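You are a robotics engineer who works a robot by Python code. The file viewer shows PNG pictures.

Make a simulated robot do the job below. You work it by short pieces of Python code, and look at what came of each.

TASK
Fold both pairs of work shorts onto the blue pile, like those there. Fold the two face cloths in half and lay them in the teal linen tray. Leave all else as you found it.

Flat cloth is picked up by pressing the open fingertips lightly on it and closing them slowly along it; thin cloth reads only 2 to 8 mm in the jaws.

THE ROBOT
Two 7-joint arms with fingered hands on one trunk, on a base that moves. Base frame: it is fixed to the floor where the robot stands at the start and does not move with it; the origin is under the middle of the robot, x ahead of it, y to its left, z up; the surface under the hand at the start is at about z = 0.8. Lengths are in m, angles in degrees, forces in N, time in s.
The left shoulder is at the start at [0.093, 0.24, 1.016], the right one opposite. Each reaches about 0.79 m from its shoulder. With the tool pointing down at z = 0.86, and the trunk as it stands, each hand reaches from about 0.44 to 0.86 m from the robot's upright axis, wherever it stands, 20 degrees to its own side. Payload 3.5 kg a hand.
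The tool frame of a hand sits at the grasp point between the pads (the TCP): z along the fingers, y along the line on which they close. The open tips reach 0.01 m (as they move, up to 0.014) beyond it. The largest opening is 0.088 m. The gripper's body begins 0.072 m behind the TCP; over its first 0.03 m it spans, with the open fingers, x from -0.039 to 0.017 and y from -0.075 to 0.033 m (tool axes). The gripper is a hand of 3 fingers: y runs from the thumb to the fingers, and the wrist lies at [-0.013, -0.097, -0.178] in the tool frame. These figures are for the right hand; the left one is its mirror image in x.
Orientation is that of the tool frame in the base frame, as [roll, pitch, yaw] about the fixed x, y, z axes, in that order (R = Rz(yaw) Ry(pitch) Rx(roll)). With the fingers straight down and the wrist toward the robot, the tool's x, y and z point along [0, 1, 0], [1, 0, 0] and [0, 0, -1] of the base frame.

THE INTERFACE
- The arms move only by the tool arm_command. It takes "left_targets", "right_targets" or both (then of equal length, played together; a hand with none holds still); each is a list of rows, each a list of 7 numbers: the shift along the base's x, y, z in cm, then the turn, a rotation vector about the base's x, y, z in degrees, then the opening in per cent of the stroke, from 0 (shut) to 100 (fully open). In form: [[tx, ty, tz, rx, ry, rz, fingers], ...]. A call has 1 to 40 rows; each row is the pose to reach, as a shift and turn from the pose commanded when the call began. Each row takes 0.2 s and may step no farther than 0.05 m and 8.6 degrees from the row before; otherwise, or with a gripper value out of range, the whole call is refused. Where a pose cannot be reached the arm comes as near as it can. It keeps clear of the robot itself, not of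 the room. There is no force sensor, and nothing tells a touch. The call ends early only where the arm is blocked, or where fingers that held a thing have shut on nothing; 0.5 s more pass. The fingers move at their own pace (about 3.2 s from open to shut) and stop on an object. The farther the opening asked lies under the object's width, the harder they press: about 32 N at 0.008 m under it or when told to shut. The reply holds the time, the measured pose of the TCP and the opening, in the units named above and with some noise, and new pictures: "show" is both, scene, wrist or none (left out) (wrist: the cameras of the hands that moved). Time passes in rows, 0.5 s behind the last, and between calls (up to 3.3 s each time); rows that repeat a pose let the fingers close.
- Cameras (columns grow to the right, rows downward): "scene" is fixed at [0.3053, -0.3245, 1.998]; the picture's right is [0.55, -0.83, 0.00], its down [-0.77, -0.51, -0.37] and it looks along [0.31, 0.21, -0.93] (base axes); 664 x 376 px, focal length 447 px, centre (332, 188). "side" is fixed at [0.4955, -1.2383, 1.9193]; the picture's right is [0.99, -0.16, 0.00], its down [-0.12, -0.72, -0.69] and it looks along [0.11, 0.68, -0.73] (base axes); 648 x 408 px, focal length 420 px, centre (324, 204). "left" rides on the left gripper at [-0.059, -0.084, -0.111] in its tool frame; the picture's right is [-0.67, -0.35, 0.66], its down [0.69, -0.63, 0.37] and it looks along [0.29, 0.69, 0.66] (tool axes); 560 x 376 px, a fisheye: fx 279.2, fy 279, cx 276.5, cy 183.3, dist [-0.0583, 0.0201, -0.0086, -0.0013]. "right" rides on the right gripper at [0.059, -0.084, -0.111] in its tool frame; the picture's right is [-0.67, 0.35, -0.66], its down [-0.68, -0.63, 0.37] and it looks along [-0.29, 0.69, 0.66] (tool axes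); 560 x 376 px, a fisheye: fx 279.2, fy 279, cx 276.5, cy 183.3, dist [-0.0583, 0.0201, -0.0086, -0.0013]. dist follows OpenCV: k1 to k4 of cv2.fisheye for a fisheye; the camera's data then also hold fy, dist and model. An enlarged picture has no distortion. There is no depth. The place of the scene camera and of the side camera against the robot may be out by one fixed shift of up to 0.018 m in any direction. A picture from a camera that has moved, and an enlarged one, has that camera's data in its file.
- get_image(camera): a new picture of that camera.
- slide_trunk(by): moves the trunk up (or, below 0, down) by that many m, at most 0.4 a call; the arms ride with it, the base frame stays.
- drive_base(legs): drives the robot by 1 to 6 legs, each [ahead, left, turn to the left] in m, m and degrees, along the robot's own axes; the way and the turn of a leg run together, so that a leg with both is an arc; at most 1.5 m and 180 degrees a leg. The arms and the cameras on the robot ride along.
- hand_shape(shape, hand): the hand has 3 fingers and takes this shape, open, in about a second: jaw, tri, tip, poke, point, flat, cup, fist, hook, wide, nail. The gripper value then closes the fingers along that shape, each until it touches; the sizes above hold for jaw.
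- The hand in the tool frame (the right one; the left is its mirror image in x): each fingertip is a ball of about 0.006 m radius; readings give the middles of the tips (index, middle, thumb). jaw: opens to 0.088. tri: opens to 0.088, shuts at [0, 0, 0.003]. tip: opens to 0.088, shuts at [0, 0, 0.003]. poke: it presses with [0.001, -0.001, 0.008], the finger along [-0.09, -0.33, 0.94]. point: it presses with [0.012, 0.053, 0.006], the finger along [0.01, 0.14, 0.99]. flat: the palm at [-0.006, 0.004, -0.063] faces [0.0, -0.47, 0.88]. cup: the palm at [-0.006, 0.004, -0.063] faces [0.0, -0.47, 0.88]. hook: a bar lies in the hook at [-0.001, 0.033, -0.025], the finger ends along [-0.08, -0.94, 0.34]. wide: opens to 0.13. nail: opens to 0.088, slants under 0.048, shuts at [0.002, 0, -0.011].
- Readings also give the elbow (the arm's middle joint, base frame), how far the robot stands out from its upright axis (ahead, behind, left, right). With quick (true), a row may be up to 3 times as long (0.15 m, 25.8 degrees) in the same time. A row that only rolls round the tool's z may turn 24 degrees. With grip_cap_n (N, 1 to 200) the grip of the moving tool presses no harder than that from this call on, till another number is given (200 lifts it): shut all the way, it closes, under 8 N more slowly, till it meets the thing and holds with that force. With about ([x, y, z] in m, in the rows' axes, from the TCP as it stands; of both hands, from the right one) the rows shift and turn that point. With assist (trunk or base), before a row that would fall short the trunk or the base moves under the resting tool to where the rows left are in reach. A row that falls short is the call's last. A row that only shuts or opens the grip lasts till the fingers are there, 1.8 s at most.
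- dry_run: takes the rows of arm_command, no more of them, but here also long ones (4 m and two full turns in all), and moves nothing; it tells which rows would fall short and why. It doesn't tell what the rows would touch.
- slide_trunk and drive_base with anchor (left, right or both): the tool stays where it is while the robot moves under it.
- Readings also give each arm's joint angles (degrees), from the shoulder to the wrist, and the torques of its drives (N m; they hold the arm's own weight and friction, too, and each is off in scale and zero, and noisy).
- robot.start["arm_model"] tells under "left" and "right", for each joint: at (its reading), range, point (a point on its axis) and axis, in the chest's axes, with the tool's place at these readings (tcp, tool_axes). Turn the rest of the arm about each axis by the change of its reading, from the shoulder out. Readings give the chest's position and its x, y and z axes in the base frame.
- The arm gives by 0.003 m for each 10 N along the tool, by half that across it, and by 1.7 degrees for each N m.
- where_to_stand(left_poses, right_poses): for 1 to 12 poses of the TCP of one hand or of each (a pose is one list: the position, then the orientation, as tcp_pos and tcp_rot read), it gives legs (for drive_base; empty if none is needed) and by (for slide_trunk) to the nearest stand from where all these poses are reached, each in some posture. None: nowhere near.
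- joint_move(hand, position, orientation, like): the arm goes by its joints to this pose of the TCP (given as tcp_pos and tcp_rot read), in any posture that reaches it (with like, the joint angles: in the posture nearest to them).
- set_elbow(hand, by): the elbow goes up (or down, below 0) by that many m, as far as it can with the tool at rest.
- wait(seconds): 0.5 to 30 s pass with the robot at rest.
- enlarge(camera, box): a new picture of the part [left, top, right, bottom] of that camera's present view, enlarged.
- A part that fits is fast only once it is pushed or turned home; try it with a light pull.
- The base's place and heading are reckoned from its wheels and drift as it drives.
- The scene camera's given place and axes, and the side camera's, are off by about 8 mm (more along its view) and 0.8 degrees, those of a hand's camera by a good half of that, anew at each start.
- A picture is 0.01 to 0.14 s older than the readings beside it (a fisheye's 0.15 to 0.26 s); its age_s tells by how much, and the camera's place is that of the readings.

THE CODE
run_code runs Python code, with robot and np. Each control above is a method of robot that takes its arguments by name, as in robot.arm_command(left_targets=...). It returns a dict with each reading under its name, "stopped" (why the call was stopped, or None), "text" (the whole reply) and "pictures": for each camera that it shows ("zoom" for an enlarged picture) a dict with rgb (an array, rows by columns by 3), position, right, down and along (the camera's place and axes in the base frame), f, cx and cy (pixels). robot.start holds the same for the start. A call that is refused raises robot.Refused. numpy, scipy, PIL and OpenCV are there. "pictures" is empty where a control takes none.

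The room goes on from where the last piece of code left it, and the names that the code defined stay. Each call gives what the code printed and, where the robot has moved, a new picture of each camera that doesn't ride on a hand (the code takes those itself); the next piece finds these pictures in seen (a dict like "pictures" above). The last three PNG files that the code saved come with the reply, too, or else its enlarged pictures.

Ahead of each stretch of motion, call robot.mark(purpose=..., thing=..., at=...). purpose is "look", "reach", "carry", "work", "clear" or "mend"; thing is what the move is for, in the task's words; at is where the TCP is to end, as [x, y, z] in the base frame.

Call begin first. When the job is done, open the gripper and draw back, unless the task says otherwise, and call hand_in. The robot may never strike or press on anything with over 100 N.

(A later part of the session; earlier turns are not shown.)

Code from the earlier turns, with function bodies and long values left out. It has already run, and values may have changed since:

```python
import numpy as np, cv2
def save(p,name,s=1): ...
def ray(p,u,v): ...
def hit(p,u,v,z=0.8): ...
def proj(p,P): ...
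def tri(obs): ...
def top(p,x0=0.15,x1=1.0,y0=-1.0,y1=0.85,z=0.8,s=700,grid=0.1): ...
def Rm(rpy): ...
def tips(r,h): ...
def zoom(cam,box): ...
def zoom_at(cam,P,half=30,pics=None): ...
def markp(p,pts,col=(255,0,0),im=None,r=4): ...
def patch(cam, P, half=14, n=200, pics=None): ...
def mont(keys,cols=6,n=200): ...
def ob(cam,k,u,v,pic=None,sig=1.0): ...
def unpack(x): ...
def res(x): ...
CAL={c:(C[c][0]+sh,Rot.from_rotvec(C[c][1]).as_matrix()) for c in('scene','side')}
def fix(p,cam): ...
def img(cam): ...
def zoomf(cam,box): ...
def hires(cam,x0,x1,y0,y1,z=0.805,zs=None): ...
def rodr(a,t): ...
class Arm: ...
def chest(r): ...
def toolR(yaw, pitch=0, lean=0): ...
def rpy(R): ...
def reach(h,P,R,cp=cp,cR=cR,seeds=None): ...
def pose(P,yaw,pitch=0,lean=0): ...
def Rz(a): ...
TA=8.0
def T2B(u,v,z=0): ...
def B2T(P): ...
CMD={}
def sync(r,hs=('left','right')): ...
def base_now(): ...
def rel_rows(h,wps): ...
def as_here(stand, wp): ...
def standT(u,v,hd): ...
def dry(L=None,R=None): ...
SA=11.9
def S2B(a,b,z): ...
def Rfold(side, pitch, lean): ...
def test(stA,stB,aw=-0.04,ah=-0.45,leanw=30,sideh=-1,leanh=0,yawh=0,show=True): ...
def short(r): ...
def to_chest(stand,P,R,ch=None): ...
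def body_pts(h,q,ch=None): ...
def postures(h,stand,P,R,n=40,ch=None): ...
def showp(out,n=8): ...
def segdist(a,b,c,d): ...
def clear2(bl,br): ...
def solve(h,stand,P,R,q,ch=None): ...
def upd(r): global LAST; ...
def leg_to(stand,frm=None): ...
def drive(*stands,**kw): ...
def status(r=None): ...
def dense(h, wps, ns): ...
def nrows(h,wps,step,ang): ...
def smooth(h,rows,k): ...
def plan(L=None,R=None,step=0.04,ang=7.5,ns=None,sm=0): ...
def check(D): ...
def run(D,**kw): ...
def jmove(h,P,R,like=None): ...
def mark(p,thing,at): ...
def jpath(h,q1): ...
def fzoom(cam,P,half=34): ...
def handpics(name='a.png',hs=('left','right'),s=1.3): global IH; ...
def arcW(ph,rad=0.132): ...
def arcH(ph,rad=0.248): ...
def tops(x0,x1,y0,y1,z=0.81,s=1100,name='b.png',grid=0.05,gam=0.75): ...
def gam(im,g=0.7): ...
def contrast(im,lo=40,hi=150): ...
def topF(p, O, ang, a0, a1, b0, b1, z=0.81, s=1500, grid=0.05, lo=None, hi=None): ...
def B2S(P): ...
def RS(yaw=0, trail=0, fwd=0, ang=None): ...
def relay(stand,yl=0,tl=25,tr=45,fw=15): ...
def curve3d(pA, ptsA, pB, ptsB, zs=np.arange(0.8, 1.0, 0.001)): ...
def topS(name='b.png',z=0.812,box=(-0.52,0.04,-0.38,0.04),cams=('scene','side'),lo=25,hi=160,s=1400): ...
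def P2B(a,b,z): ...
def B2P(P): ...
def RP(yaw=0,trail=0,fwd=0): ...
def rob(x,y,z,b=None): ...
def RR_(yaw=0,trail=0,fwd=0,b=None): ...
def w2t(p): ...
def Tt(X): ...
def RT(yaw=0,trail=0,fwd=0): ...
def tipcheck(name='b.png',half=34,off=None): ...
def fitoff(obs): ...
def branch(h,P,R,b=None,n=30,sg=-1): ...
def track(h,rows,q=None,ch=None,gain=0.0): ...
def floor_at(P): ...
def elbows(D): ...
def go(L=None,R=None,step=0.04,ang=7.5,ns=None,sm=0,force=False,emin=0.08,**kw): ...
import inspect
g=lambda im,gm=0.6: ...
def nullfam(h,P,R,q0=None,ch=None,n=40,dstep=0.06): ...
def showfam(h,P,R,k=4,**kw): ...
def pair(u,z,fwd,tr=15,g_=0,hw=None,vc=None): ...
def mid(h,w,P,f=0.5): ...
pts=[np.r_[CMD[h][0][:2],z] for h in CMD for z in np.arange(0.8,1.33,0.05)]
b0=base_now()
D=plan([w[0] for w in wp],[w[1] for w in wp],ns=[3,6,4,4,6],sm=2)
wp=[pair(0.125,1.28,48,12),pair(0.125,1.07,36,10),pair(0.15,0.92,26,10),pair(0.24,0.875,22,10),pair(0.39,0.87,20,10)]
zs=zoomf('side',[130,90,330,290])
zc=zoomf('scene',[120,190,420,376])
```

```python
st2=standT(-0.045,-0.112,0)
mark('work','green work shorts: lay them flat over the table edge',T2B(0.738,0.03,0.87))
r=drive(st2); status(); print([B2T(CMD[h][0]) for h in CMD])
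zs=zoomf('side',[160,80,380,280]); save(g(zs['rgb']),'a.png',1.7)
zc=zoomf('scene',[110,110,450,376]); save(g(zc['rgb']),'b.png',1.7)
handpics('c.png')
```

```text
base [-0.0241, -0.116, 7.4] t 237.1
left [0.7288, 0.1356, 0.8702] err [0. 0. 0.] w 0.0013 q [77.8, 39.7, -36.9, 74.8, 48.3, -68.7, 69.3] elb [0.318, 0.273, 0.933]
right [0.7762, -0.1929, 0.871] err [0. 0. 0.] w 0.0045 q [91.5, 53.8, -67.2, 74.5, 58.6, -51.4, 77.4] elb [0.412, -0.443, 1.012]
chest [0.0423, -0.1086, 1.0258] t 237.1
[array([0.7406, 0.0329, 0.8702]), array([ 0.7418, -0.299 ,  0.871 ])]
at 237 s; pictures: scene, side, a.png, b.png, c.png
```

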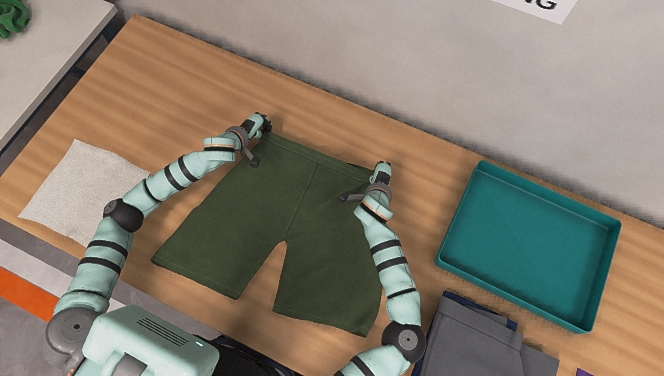

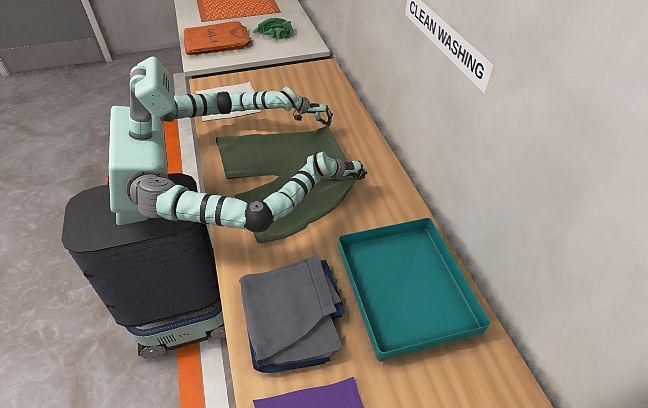

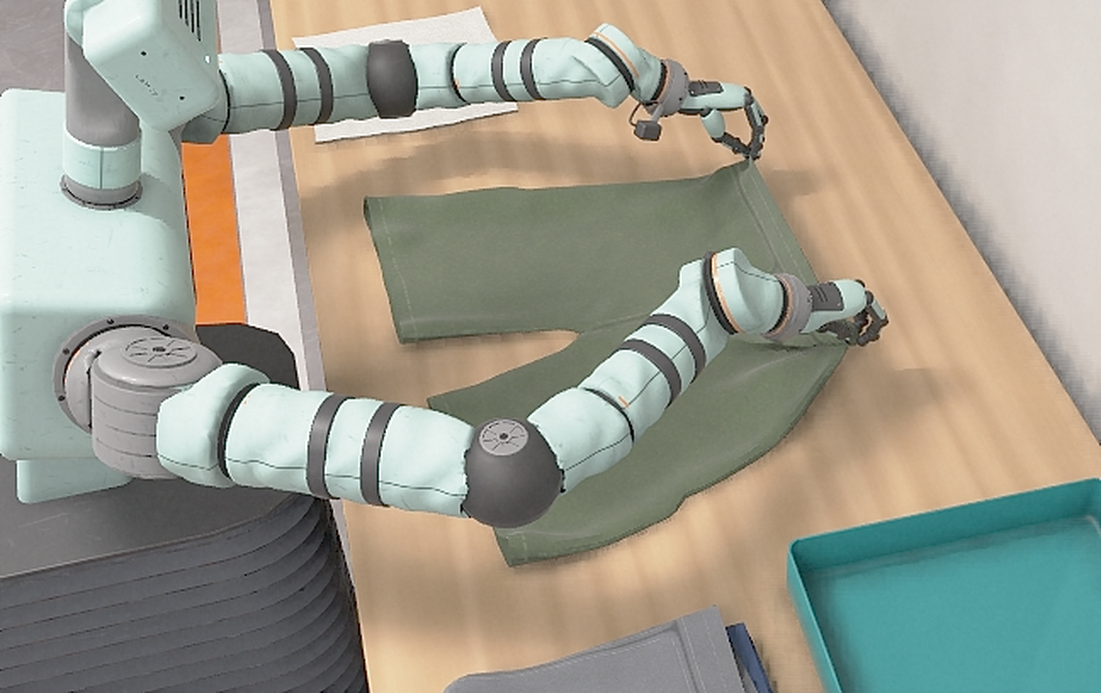

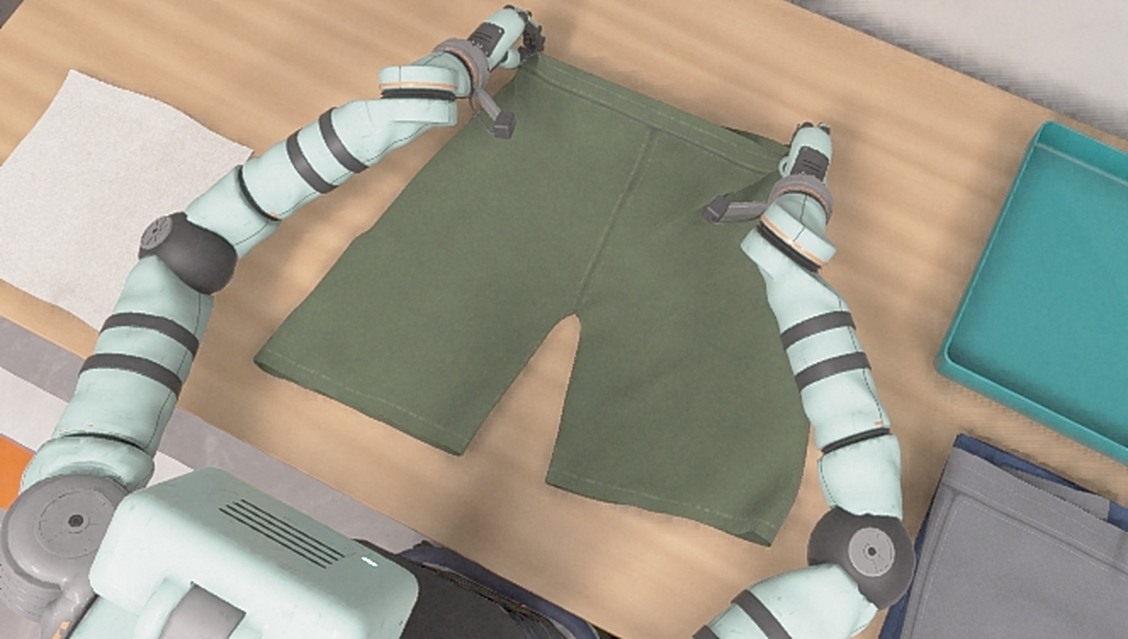

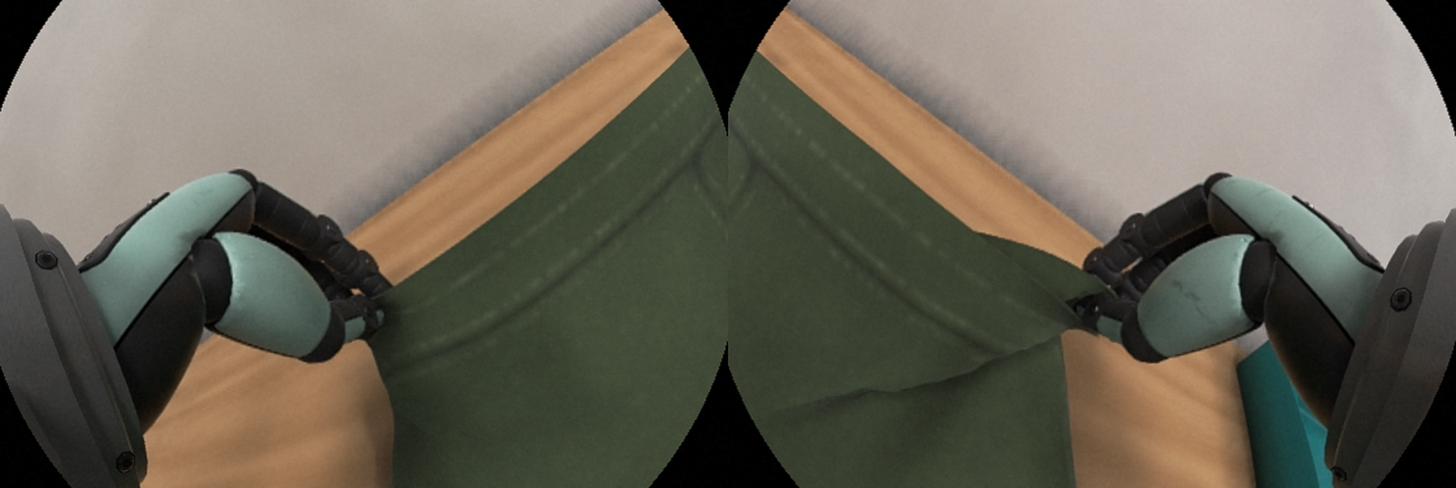

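```python
VC=-0.133
wp=[pair(0.768,0.826,14,8),pair(0.780,0.826,14,8,g_=22),pair(0.795,0.835,16,8,g_=45),pair(0.77,0.94,18,5,g_=64)]
D=plan([w[0] for w in wp],[w[1] for w in wp],ns=[3,4,4,4],sm=1); print(check(D),elbows(D))
mark('work','green work shorts: lay them flat over the table edge',wp[0][0][0])
r=run({h:D[h][:3] for h in D})
mark('clear','green work shorts',wp[-1][0][0])
r=run({h:D[h][3:] for h in D}); status()
tipcheck('b.png')
handpics('c.png')
```

```text
OK {'left': (np.float64(0.135), np.float64(0.172), [91.0, 36.0, -38.0, 58.0, 57.0, -73.0, 58.0]), 'right': (np.float64(0.195), np.float64(0.172), [102.0, 48.0, -68.0, 59.0, 73.0, -57.0, 62.0])}
left [0.7581, 0.139, 0.9406] err [ 0.2 -0.8  0.6] w 0.0541 q [91.5, 36.7, -37.5, 60.0, 57.1, -73.9, 59.4] elb [0.348, 0.241, 0.992]
right [0.8035, -0.1886, 0.9404] err [-0.6  0.3  0.4] w 0.0557 q [102.5, 48.8, -68.5, 60.8, 73.2, -58.2, 63.1] elb [0.424, -0.402, 1.053]
chest [0.043, -0.1086, 1.025] t 241.8
at 242 s; pictures: scene, side, b.png, c.png
```

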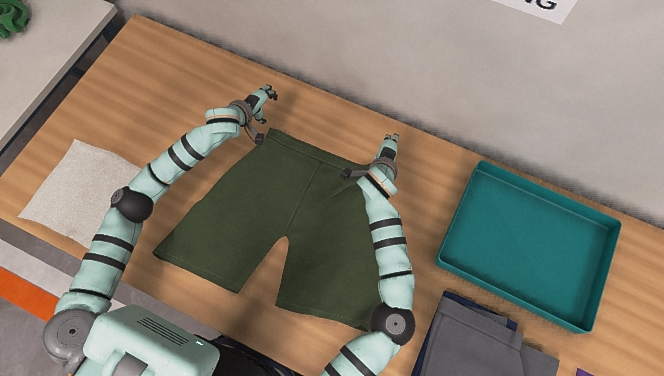

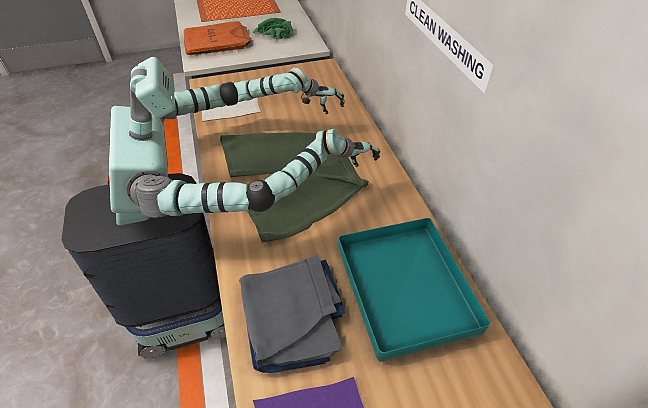

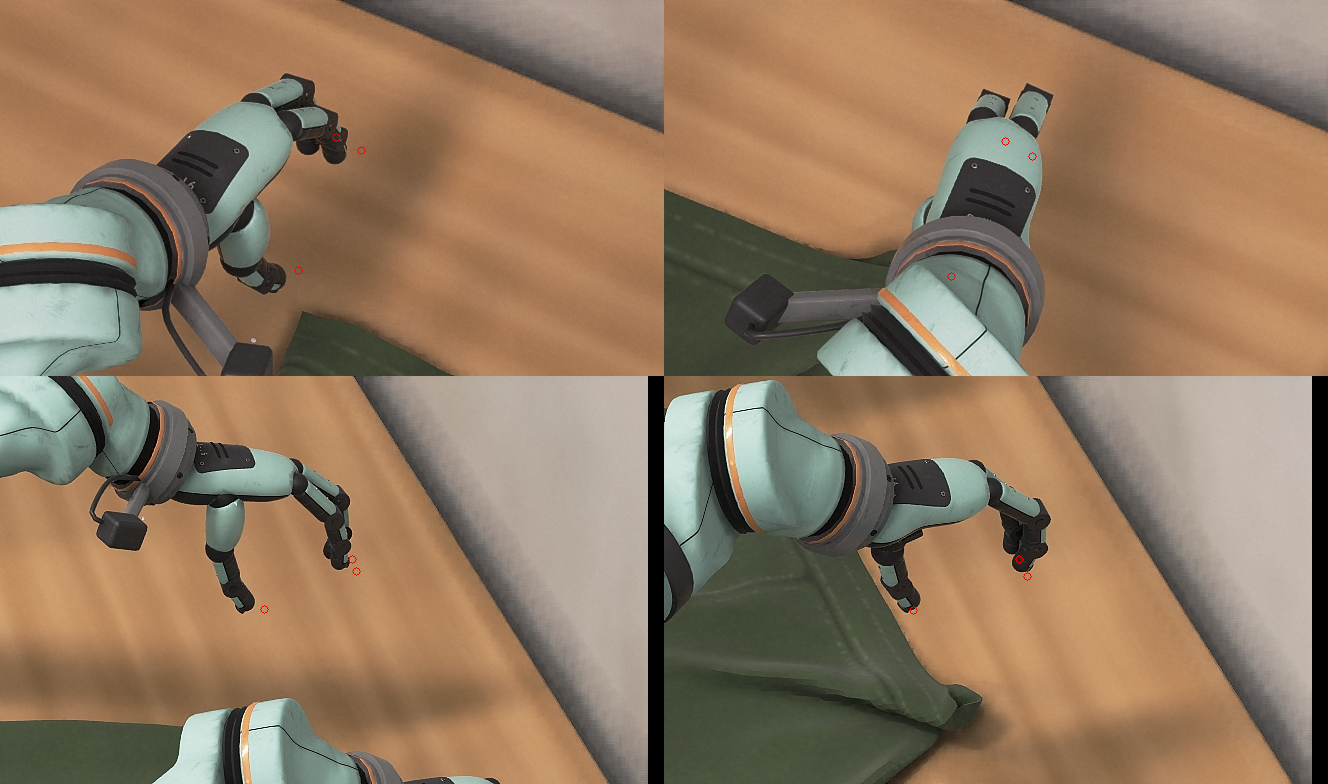

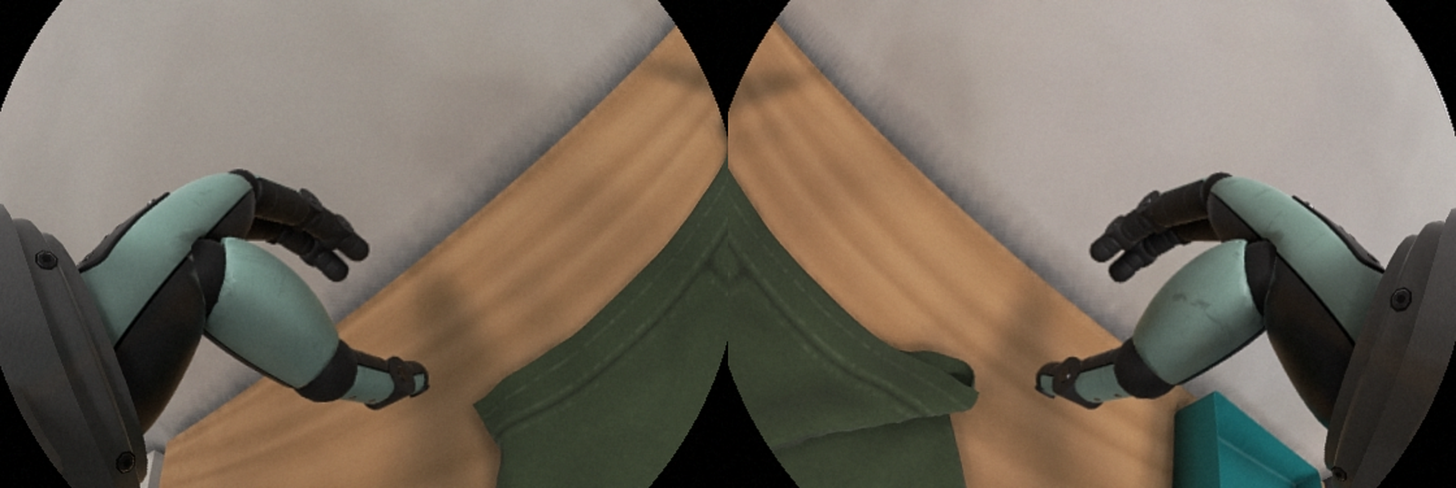

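```python
print(fitoff([('scene','left',0,336,152),('scene','left',1,309,143),('scene','left',2,275,275),('side','left',2,245,601)]))
print(fitoff([('side','right',2,910,600),('side','right',0,1022,563)]))
OFF=fitoff([('scene','left',0,336,152),('scene','left',1,309,143),('scene','left',2,275,275),('side','left',2,245,601),('side','right',2,910,600),('side','right',0,1022,563)])
def topT(name,box,z=0.807,cams=('scene','side'),lo=20,hi=170,s=1300,stack=np.hstack):
    C_=np.array([T2B(a,b_,0) for a in box[:2] for b_ in box[2:]])
    save(stack([topF(hires(c,C_[:,0].min(),C_[:,0].max(),C_[:,1].min(),C_[:,1].max(),z) if c in CAL else IH[c],[0,0],TA,*box,z=z,lo=lo,hi=hi,s=s) for c in cams]),name)
topT('a.png',(0.25,0.85,-0.52,0.22),cams=('scene',),s=1700)
topT('b.png',(0.25,0.85,-0.52,0.22),cams=('side',),s=1700)
zr=zoom('right',[20,200,260,376]); save(g(zr['rgb']),'c.png',1.5)
```

```text
[ 0.0052 -0.0203] [-1.  3.  1. -1. -3. -0.  3.  2.]
[ 0.0052 -0.0203  0.    ]
[-0.0045 -0.0139] [ 3.  7. -3. -7.]
[-0.0045 -0.0139  0.    ]
[ 0.0021 -0.0191] [  5.  -0.   7.  -5.   3.  -4.   8.   2. -10.   2. -16. -11.]
at 242 s; pictures: a.png, b.png, c.png
```

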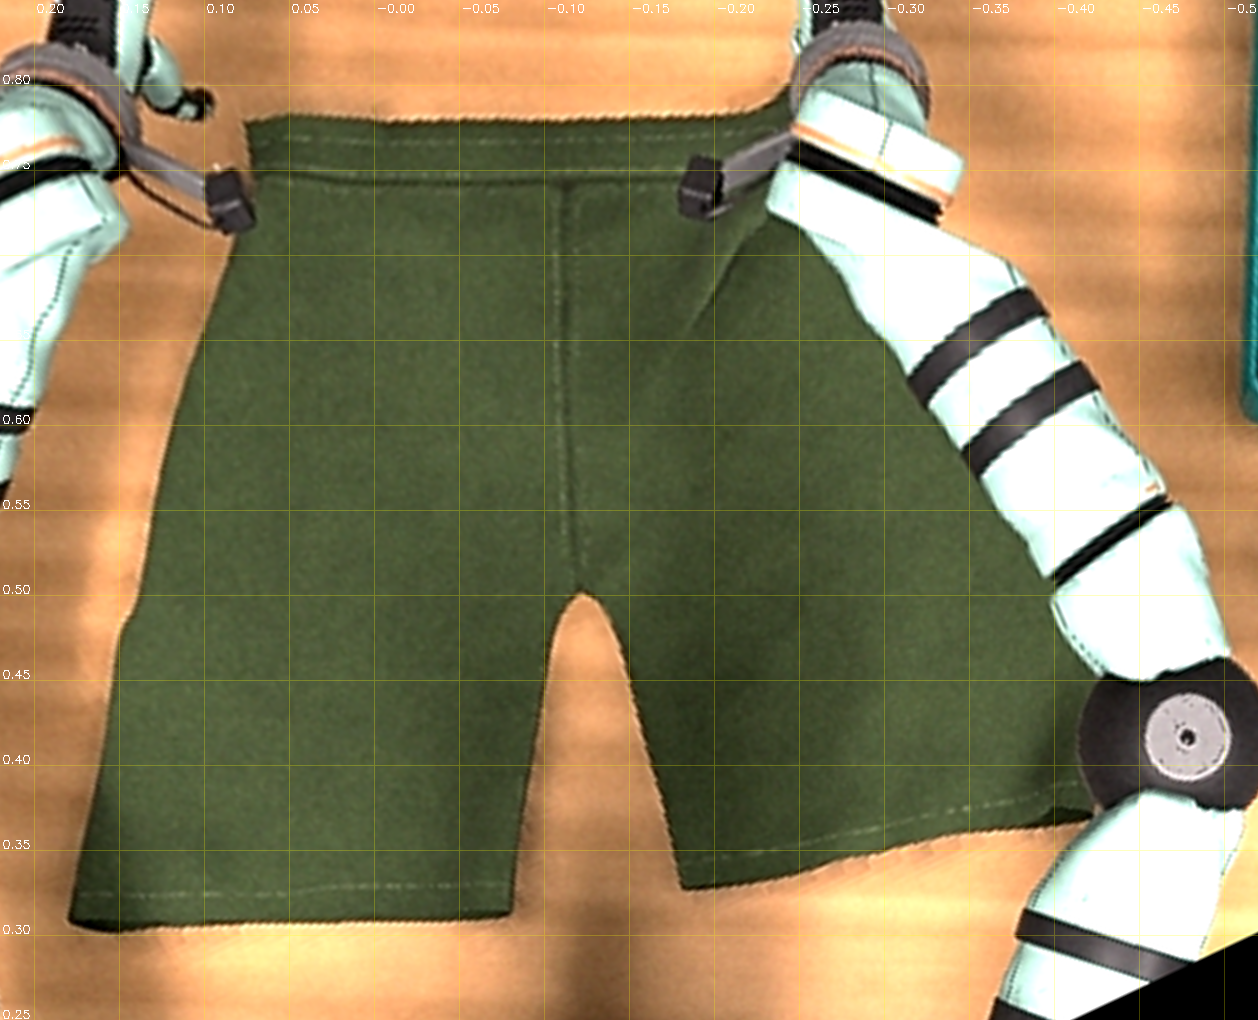

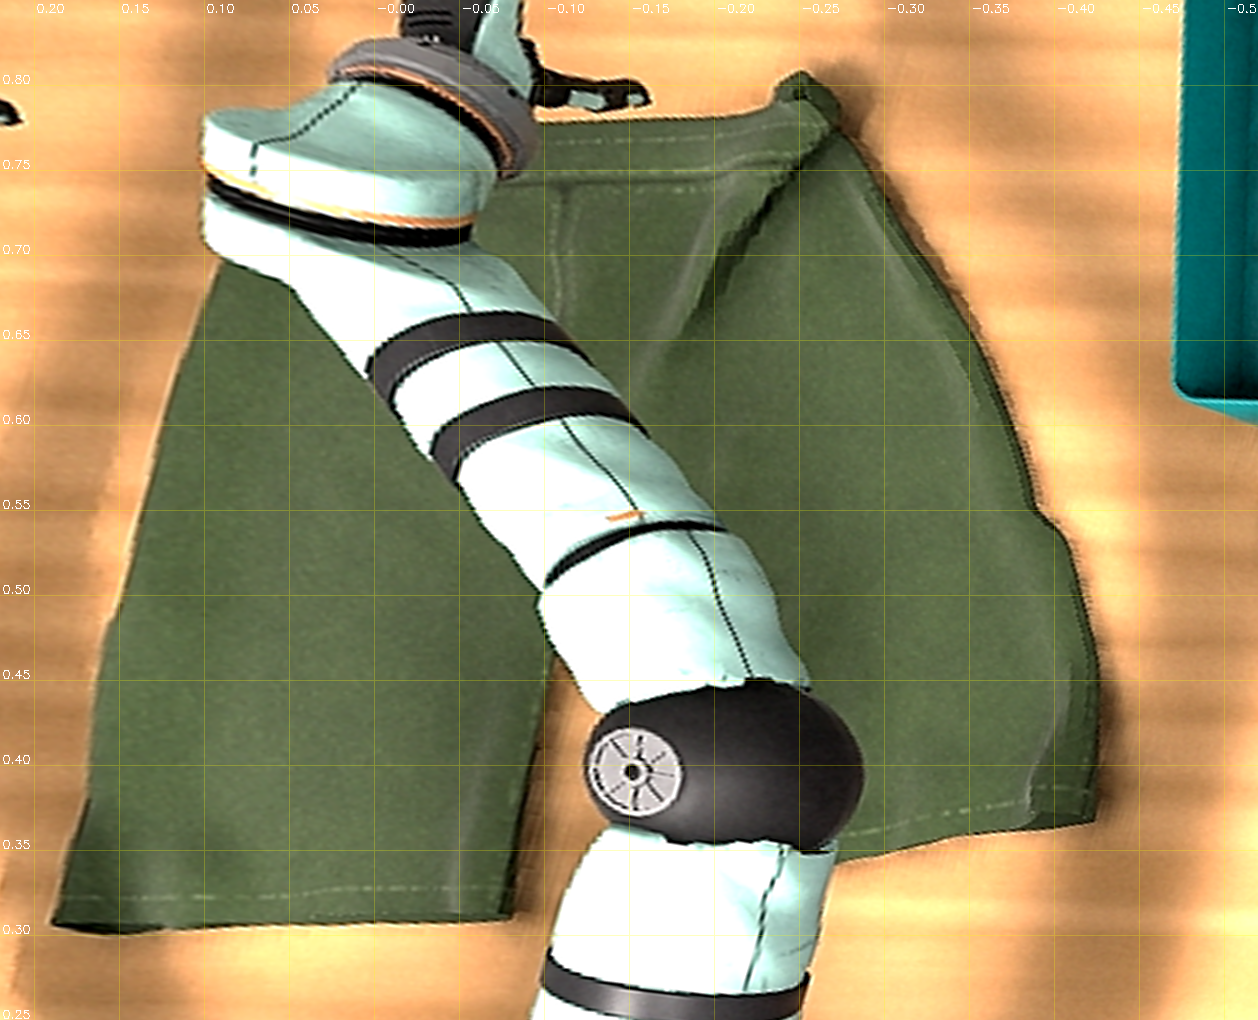

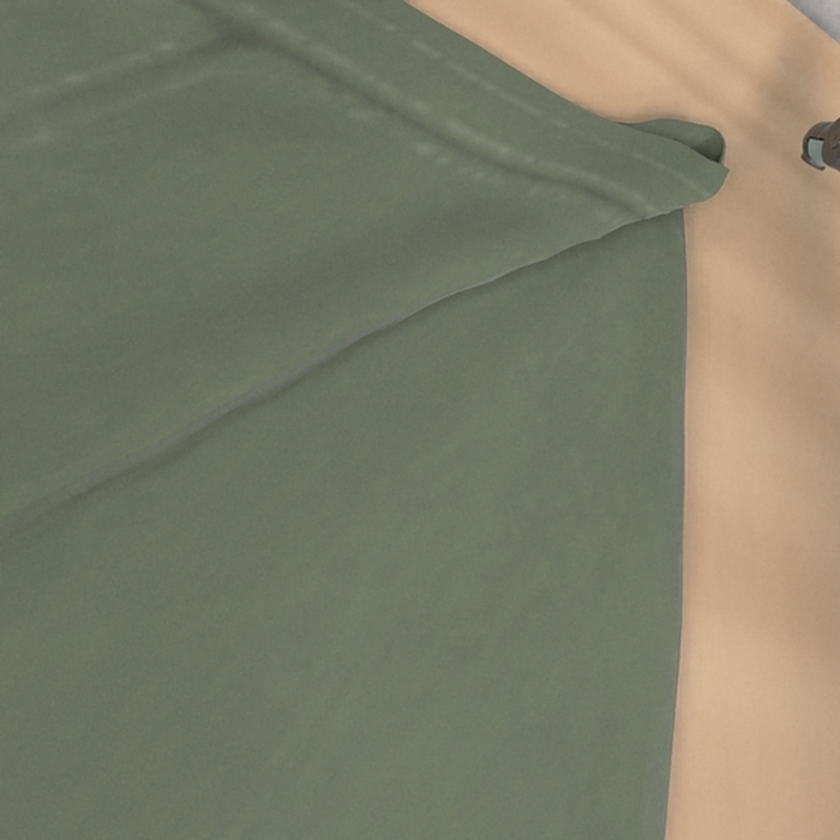

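```python
zs=fzoom('side',T2B(0.75,-0.26,0.81),26); save(contrast(zs['rgb'],15,140),'a.png',2)
zr=zoom('right',[140,240,230,350]); save(contrast(zr['rgb'],15,150),'b.png',1.5)
zs2=fzoom('side',T2B(0.5,-0.38,0.81),45); save(contrast(zs2['rgb'],15,140),'c.png',2)
```

```text
at 242 s; pictures: a.png, b.png, c.png
```

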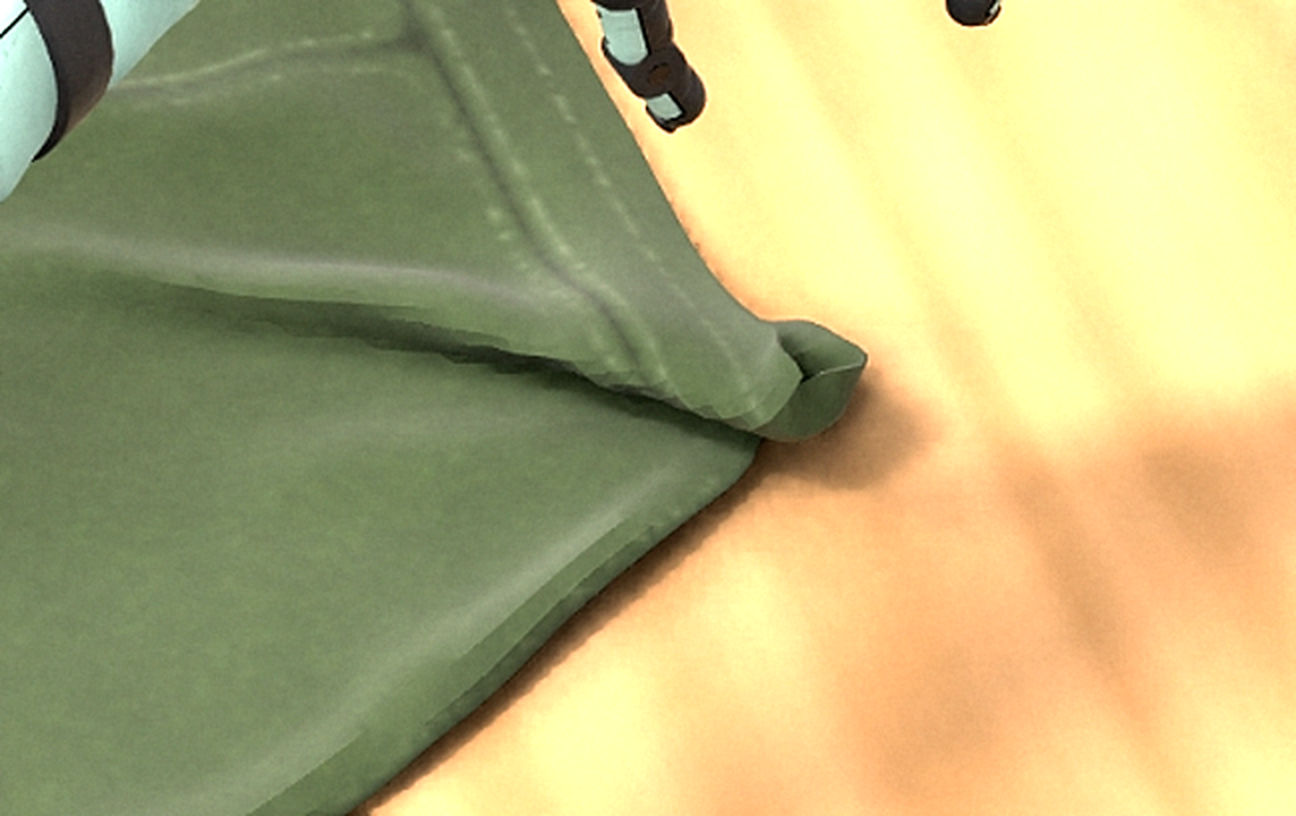

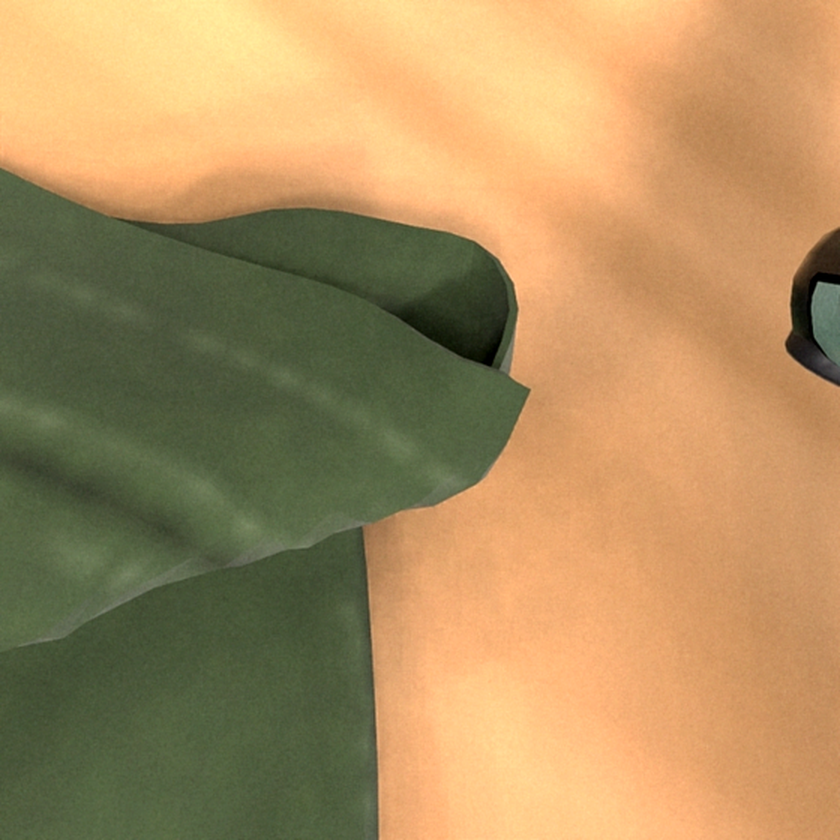

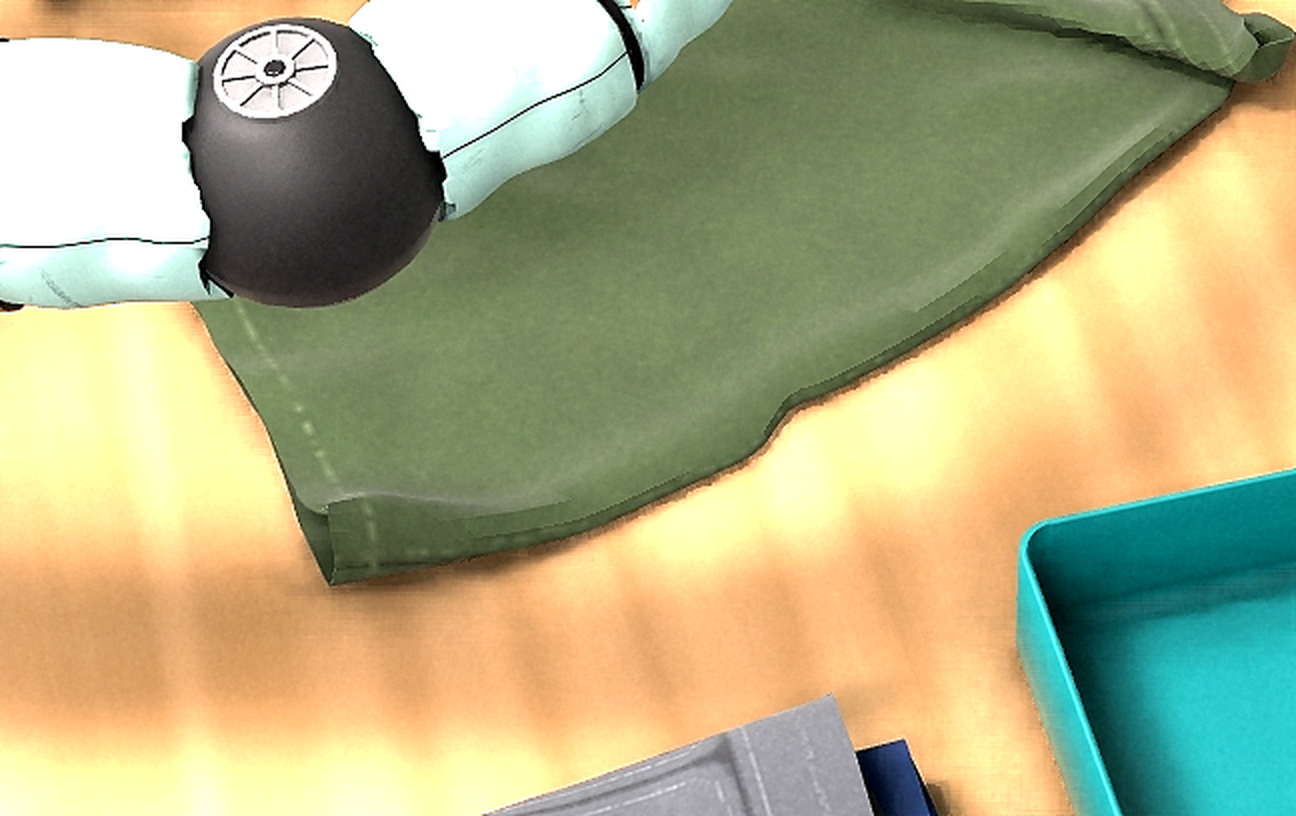

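```python
names=[k for k,v in globals().items() if not k.startswith('_') and not inspect.ismodule(v)]
print(' '.join(names))
zs=fzoom('scene',T2B(0.36,0.15,0.81),26); save(contrast(zs['rgb'],15,140),'a.png',1.6)
zs=fzoom('scene',T2B(0.72,0.07,0.81),26); save(contrast(zs['rgb'],15,140),'b.png',1.6)
zl=zoom('left',[320,270,470,376]); save(contrast(zl['rgb'],15,150),'c.png',1.2)
```

```text
robot seen k v save r zb zg zg2 ray hit proj tri top S0 pairs a b Rot Rm tips zoom zoom_at markp st tl tr Z t PT patch PA cam P q mont ka kb kc least_squares OBS ob u KN cams names flat unpack res x0 so C sh zt cov c rr i o CAL fix img zoomf F0 hires nm pts AM rodr Arm ARM chest toolR rpy cp cR reach qL qR mir SEEDS p R ps ax t0 yaw x best sg P_ pose lp rp za zb_ z zz im Rz TA T2B B2T LAST CMD sync base_now rel_rows as_here standT dry SA SM S2B Rfold test short vA hA vB hB leanw leanh yawh CH0 to_chest body_pts rng postures showp stA stB segdist clear2 solve QB hd vr s_ ml lean e qe ee ql el ql2 el2 bl br Slerp upd leg_to drive status dense nrows smooth plan check run go jmove mark jpath RW RH PW PH qr IL IR GC PTS fzoom tipcheck GW GH h handpics IH GW2 GH2 arcW arcH Rw Lw d tops RWe RHe gam contrast topF zs z1 z2 B2S X RS relay yl GL GR RL RR G2 RR2 zA zB curve3d eS eD eR RE E1 D fut RE2 RE3 G b_ hL bL hR bR topS R0 PO PAng P2B B2P RP rob RR_ stP lay fl fr z3 seq PUR_IH PUR_base HP zg3 OFF w2t Tt d_ l_ r_ RT GN RN ref zc zp now G3 R3 Gc TC fitoff RA z4 c_ GA branch yw z5 z6 X2 e2 P0 R0_ PR RRr track q0 sv rows floor_at elbows RB GB z7 f S D_ zl g X3 nullfam showfam R_ RB2 sd W Xb Rl Pl zl2 Xs Xw VC HW pair fw l l2 r2 l3 r3 mid lm rm zr b0 bT st1 st2 wp1 L wp2 wp topT zs2
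at 242 s; pictures: a.png, b.png, c.png
```

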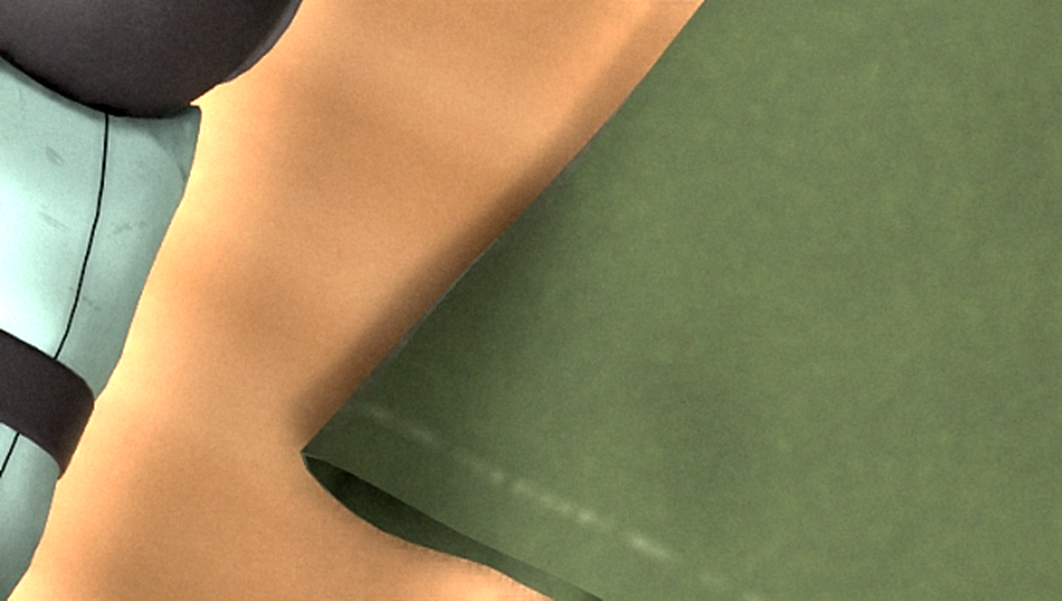

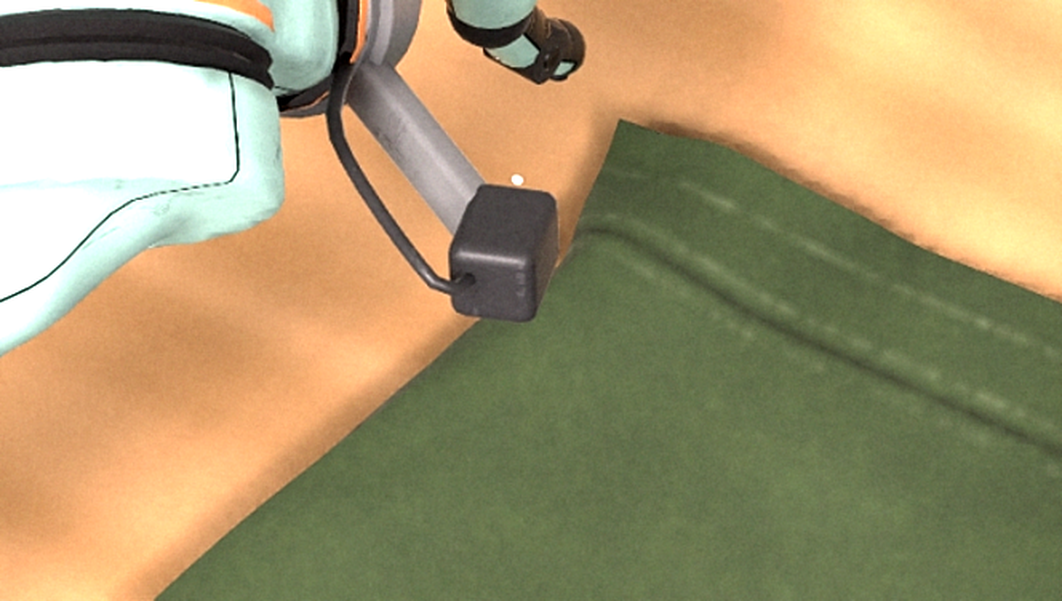

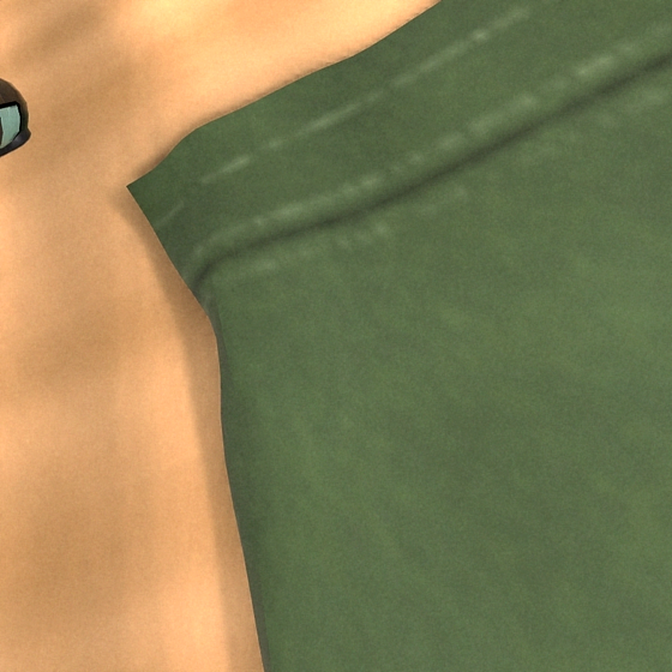

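```python
def descR(R,ang):
    Q=Rz(-ang)@R; return 'y',Q[:,1].round(2),'z',Q[:,2].round(2)
for n in 'GW GH GW2 GH2 GL GR G2 E1'.split():
    try: print(n,B2S(globals()[n]).round(3))
    except Exception as e: print(n,globals()[n])
for n in 'RW RH RWe RHe RL RR RR2 RE RE2 RE3'.split():
    try: print(n,descR(globals()[n],SA))
    except Exception as e: print(n,'?')
def edge_pts(p,lo=None):
    im=p['rgb'].astype(float); m=((im[...,1]-im[...,0])>-3)&(im.sum(2)<330)&((im[...,1]-im[...,2])>6)
    m=cv2.morphologyEx(m.astype(np.uint8),cv2.MORPH_OPEN,np.ones((3,3),np.uint8)); cs,_=cv2.findContours(m,cv2.RETR_EXTERNAL,cv2.CHAIN_APPROX_NONE)
    return max(cs,key=len)[:,0,:].astype(float)
zA=fzoom('scene',T2B(0.42,0.15,0.81),50); zB=fzoom('side',T2B(0.42,0.15,0.81),32)
save(contrast(zA['rgb'],15,160),'a.png',1.6); save(contrast(zB['rgb'],15,160),'b.png',1.6)
```

```text
GW [-0.027  0.159  0.81 ]
GH [-0.45   0.278  0.809]
GW2 [-0.027  0.139  0.81 ]
GH2 [-0.444  0.26   0.809]
GL [-0.26  -0.036  0.81 ]
GR [-0.26 -0.25  0.81]
G2 [-0.275  0.018  1.051]
E1 [-0.225 -0.162  0.841]
RW ('y', array([0., 1., 0.]), 'z', array([ 0.42, -0.  , -0.91]))
RH ('y', array([ 0.34, -0.94,  0.  ]), 'z', array([ 0.,  0., -1.]))
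RWe ('y', array([0.  , 0.94, 0.34]), 'z', array([ 0.42,  0.31, -0.85]))
RHe ('y', array([-0.13, -0.93, -0.34]), 'z', array([ 0.05,  0.34, -0.94]))
RL ('y', array([ 0.51, -0.49,  0.71]), 'z', array([ 0.51, -0.49, -0.71]))
RR ('y', array([ 1., -0.,  0.]), 'z', array([-0.  , -0.21, -0.98]))
RR2 ('y', array([0.34, 0.94, 0.  ]), 'z', array([ 0.,  0., -1.]))
RE ('y', array([ 0.  ,  0.71, -0.71]), 'z', array([ 0.37, -0.66, -0.66]))
RE2 ('y', array([ 0.  ,  0.67, -0.74]), 'z', array([ 0.1 , -0.74, -0.67]))
RE3 ('y', array([ 0.  ,  0.74, -0.67]), 'z', array([ 0.31, -0.64, -0.71]))
[(0.06, 0.935, 32), (0.14, 1.03, 29), (0.2, 1.1, 28), (0.248, 1.105, 29), (0.243, 1.062, 29), (0.2, 1.02, 29), (0.135, 0.966, 30), (0.072, 0.915, 30), (0.014, 0.874, 29)]
at 242 s; pictures: a.png, b.png
```

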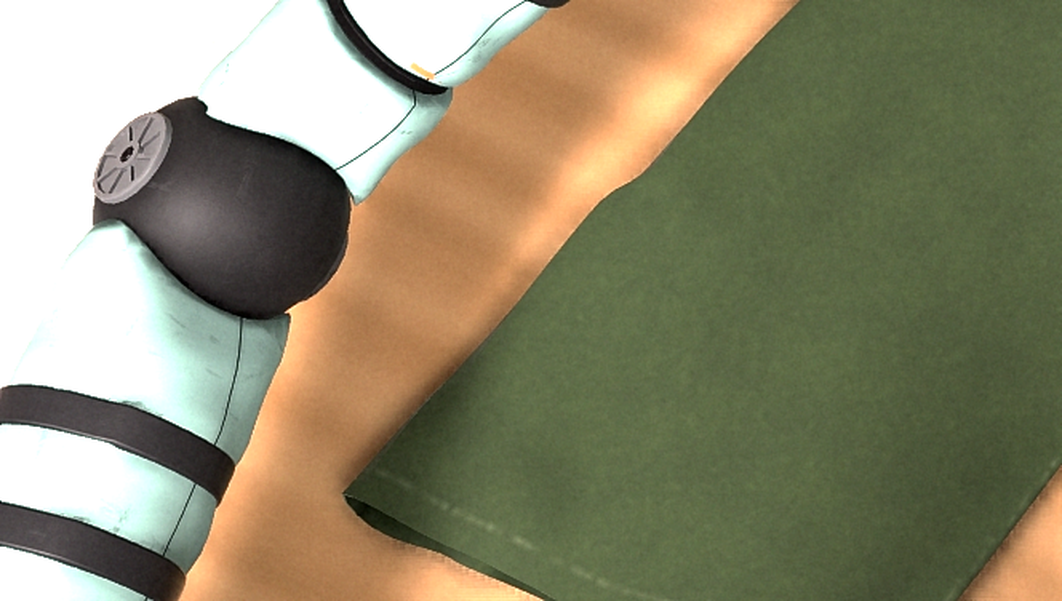

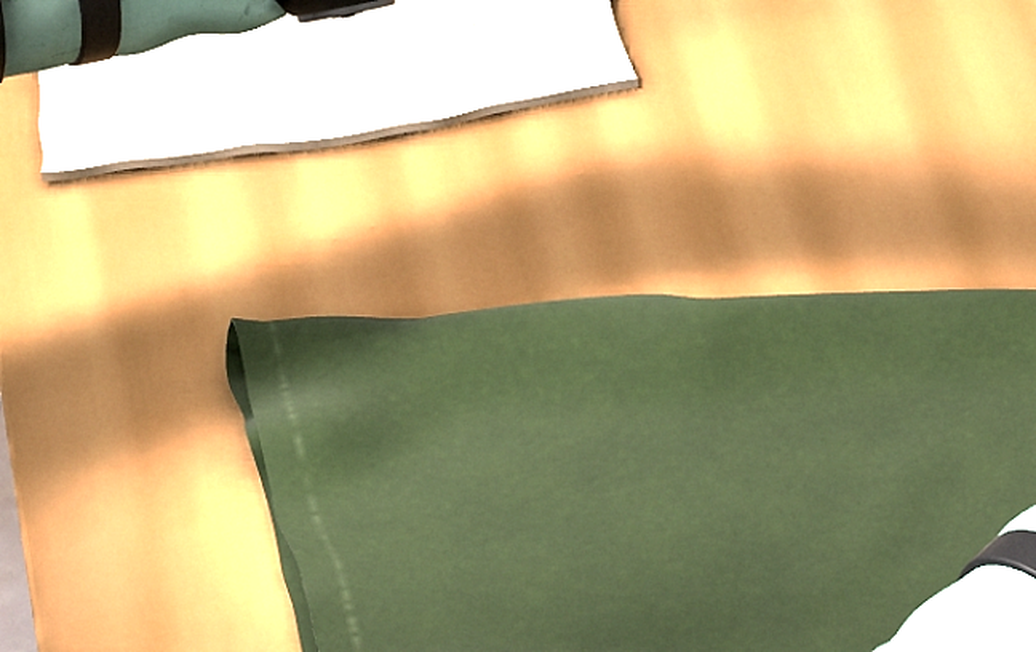

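```python
X,e=tri([(zA,344/1.6,494/1.6),(zB,233/1.6,319/1.6)]); print('hem corner',B2T(X),np.round(e,4))
X,e=tri([(zA,372/1.6,463/1.6),(zB,271/1.6,321/1.6)]); print('hem stitch',B2T(X),np.round(e,4))
eB=np.array([(233,319),(271,321),(320,317),(420,318),(520,304),(600,296),(660,295),(700,298),(850,293),(1030,290)])/1.6
eA=np.array([(372,463),(410,418),(450,378),(490,333),(550,262),(600,200),(635,178),(700,105),(780,15)])/1.6
for x in curve3d(zA,eA,zB,eB,zs=np.arange(0.79,0.86,0.0005)): print(B2T(x).round(4))
zA2=fzoom('scene',T2B(0.68,0.07,0.81),44); zB2=fzoom('side',T2B(0.68,0.07,0.81),32); zl=zoom('left',[300,250,480,376])
save(contrast(zA2['rgb'],15,160),'a.png',1.6); save(contrast(zB2['rgb'],15,160),'b.png',1.6); save(contrast(zl['rgb'],15,160),'c.png',1.6)
```

```text
hem corner [0.308  0.1732 0.8187] [0.0001 0.0001]
hem stitch [0.324  0.1708 0.8164] [0.0013 0.0013]
[0.3254 0.1713 0.8155]
[0.35   0.1679 0.8145]
[0.3735 0.1626 0.813 ]
[0.399  0.1574 0.814 ]
[0.4389 0.1494 0.8175]
[0.4749 0.1458 0.815 ]
[0.4905 0.1356 0.818 ]
[0.5353 0.1286 0.815 ]
[0.5926 0.1202 0.81  ]
at 242 s; pictures: a.png, b.png, c.png
```

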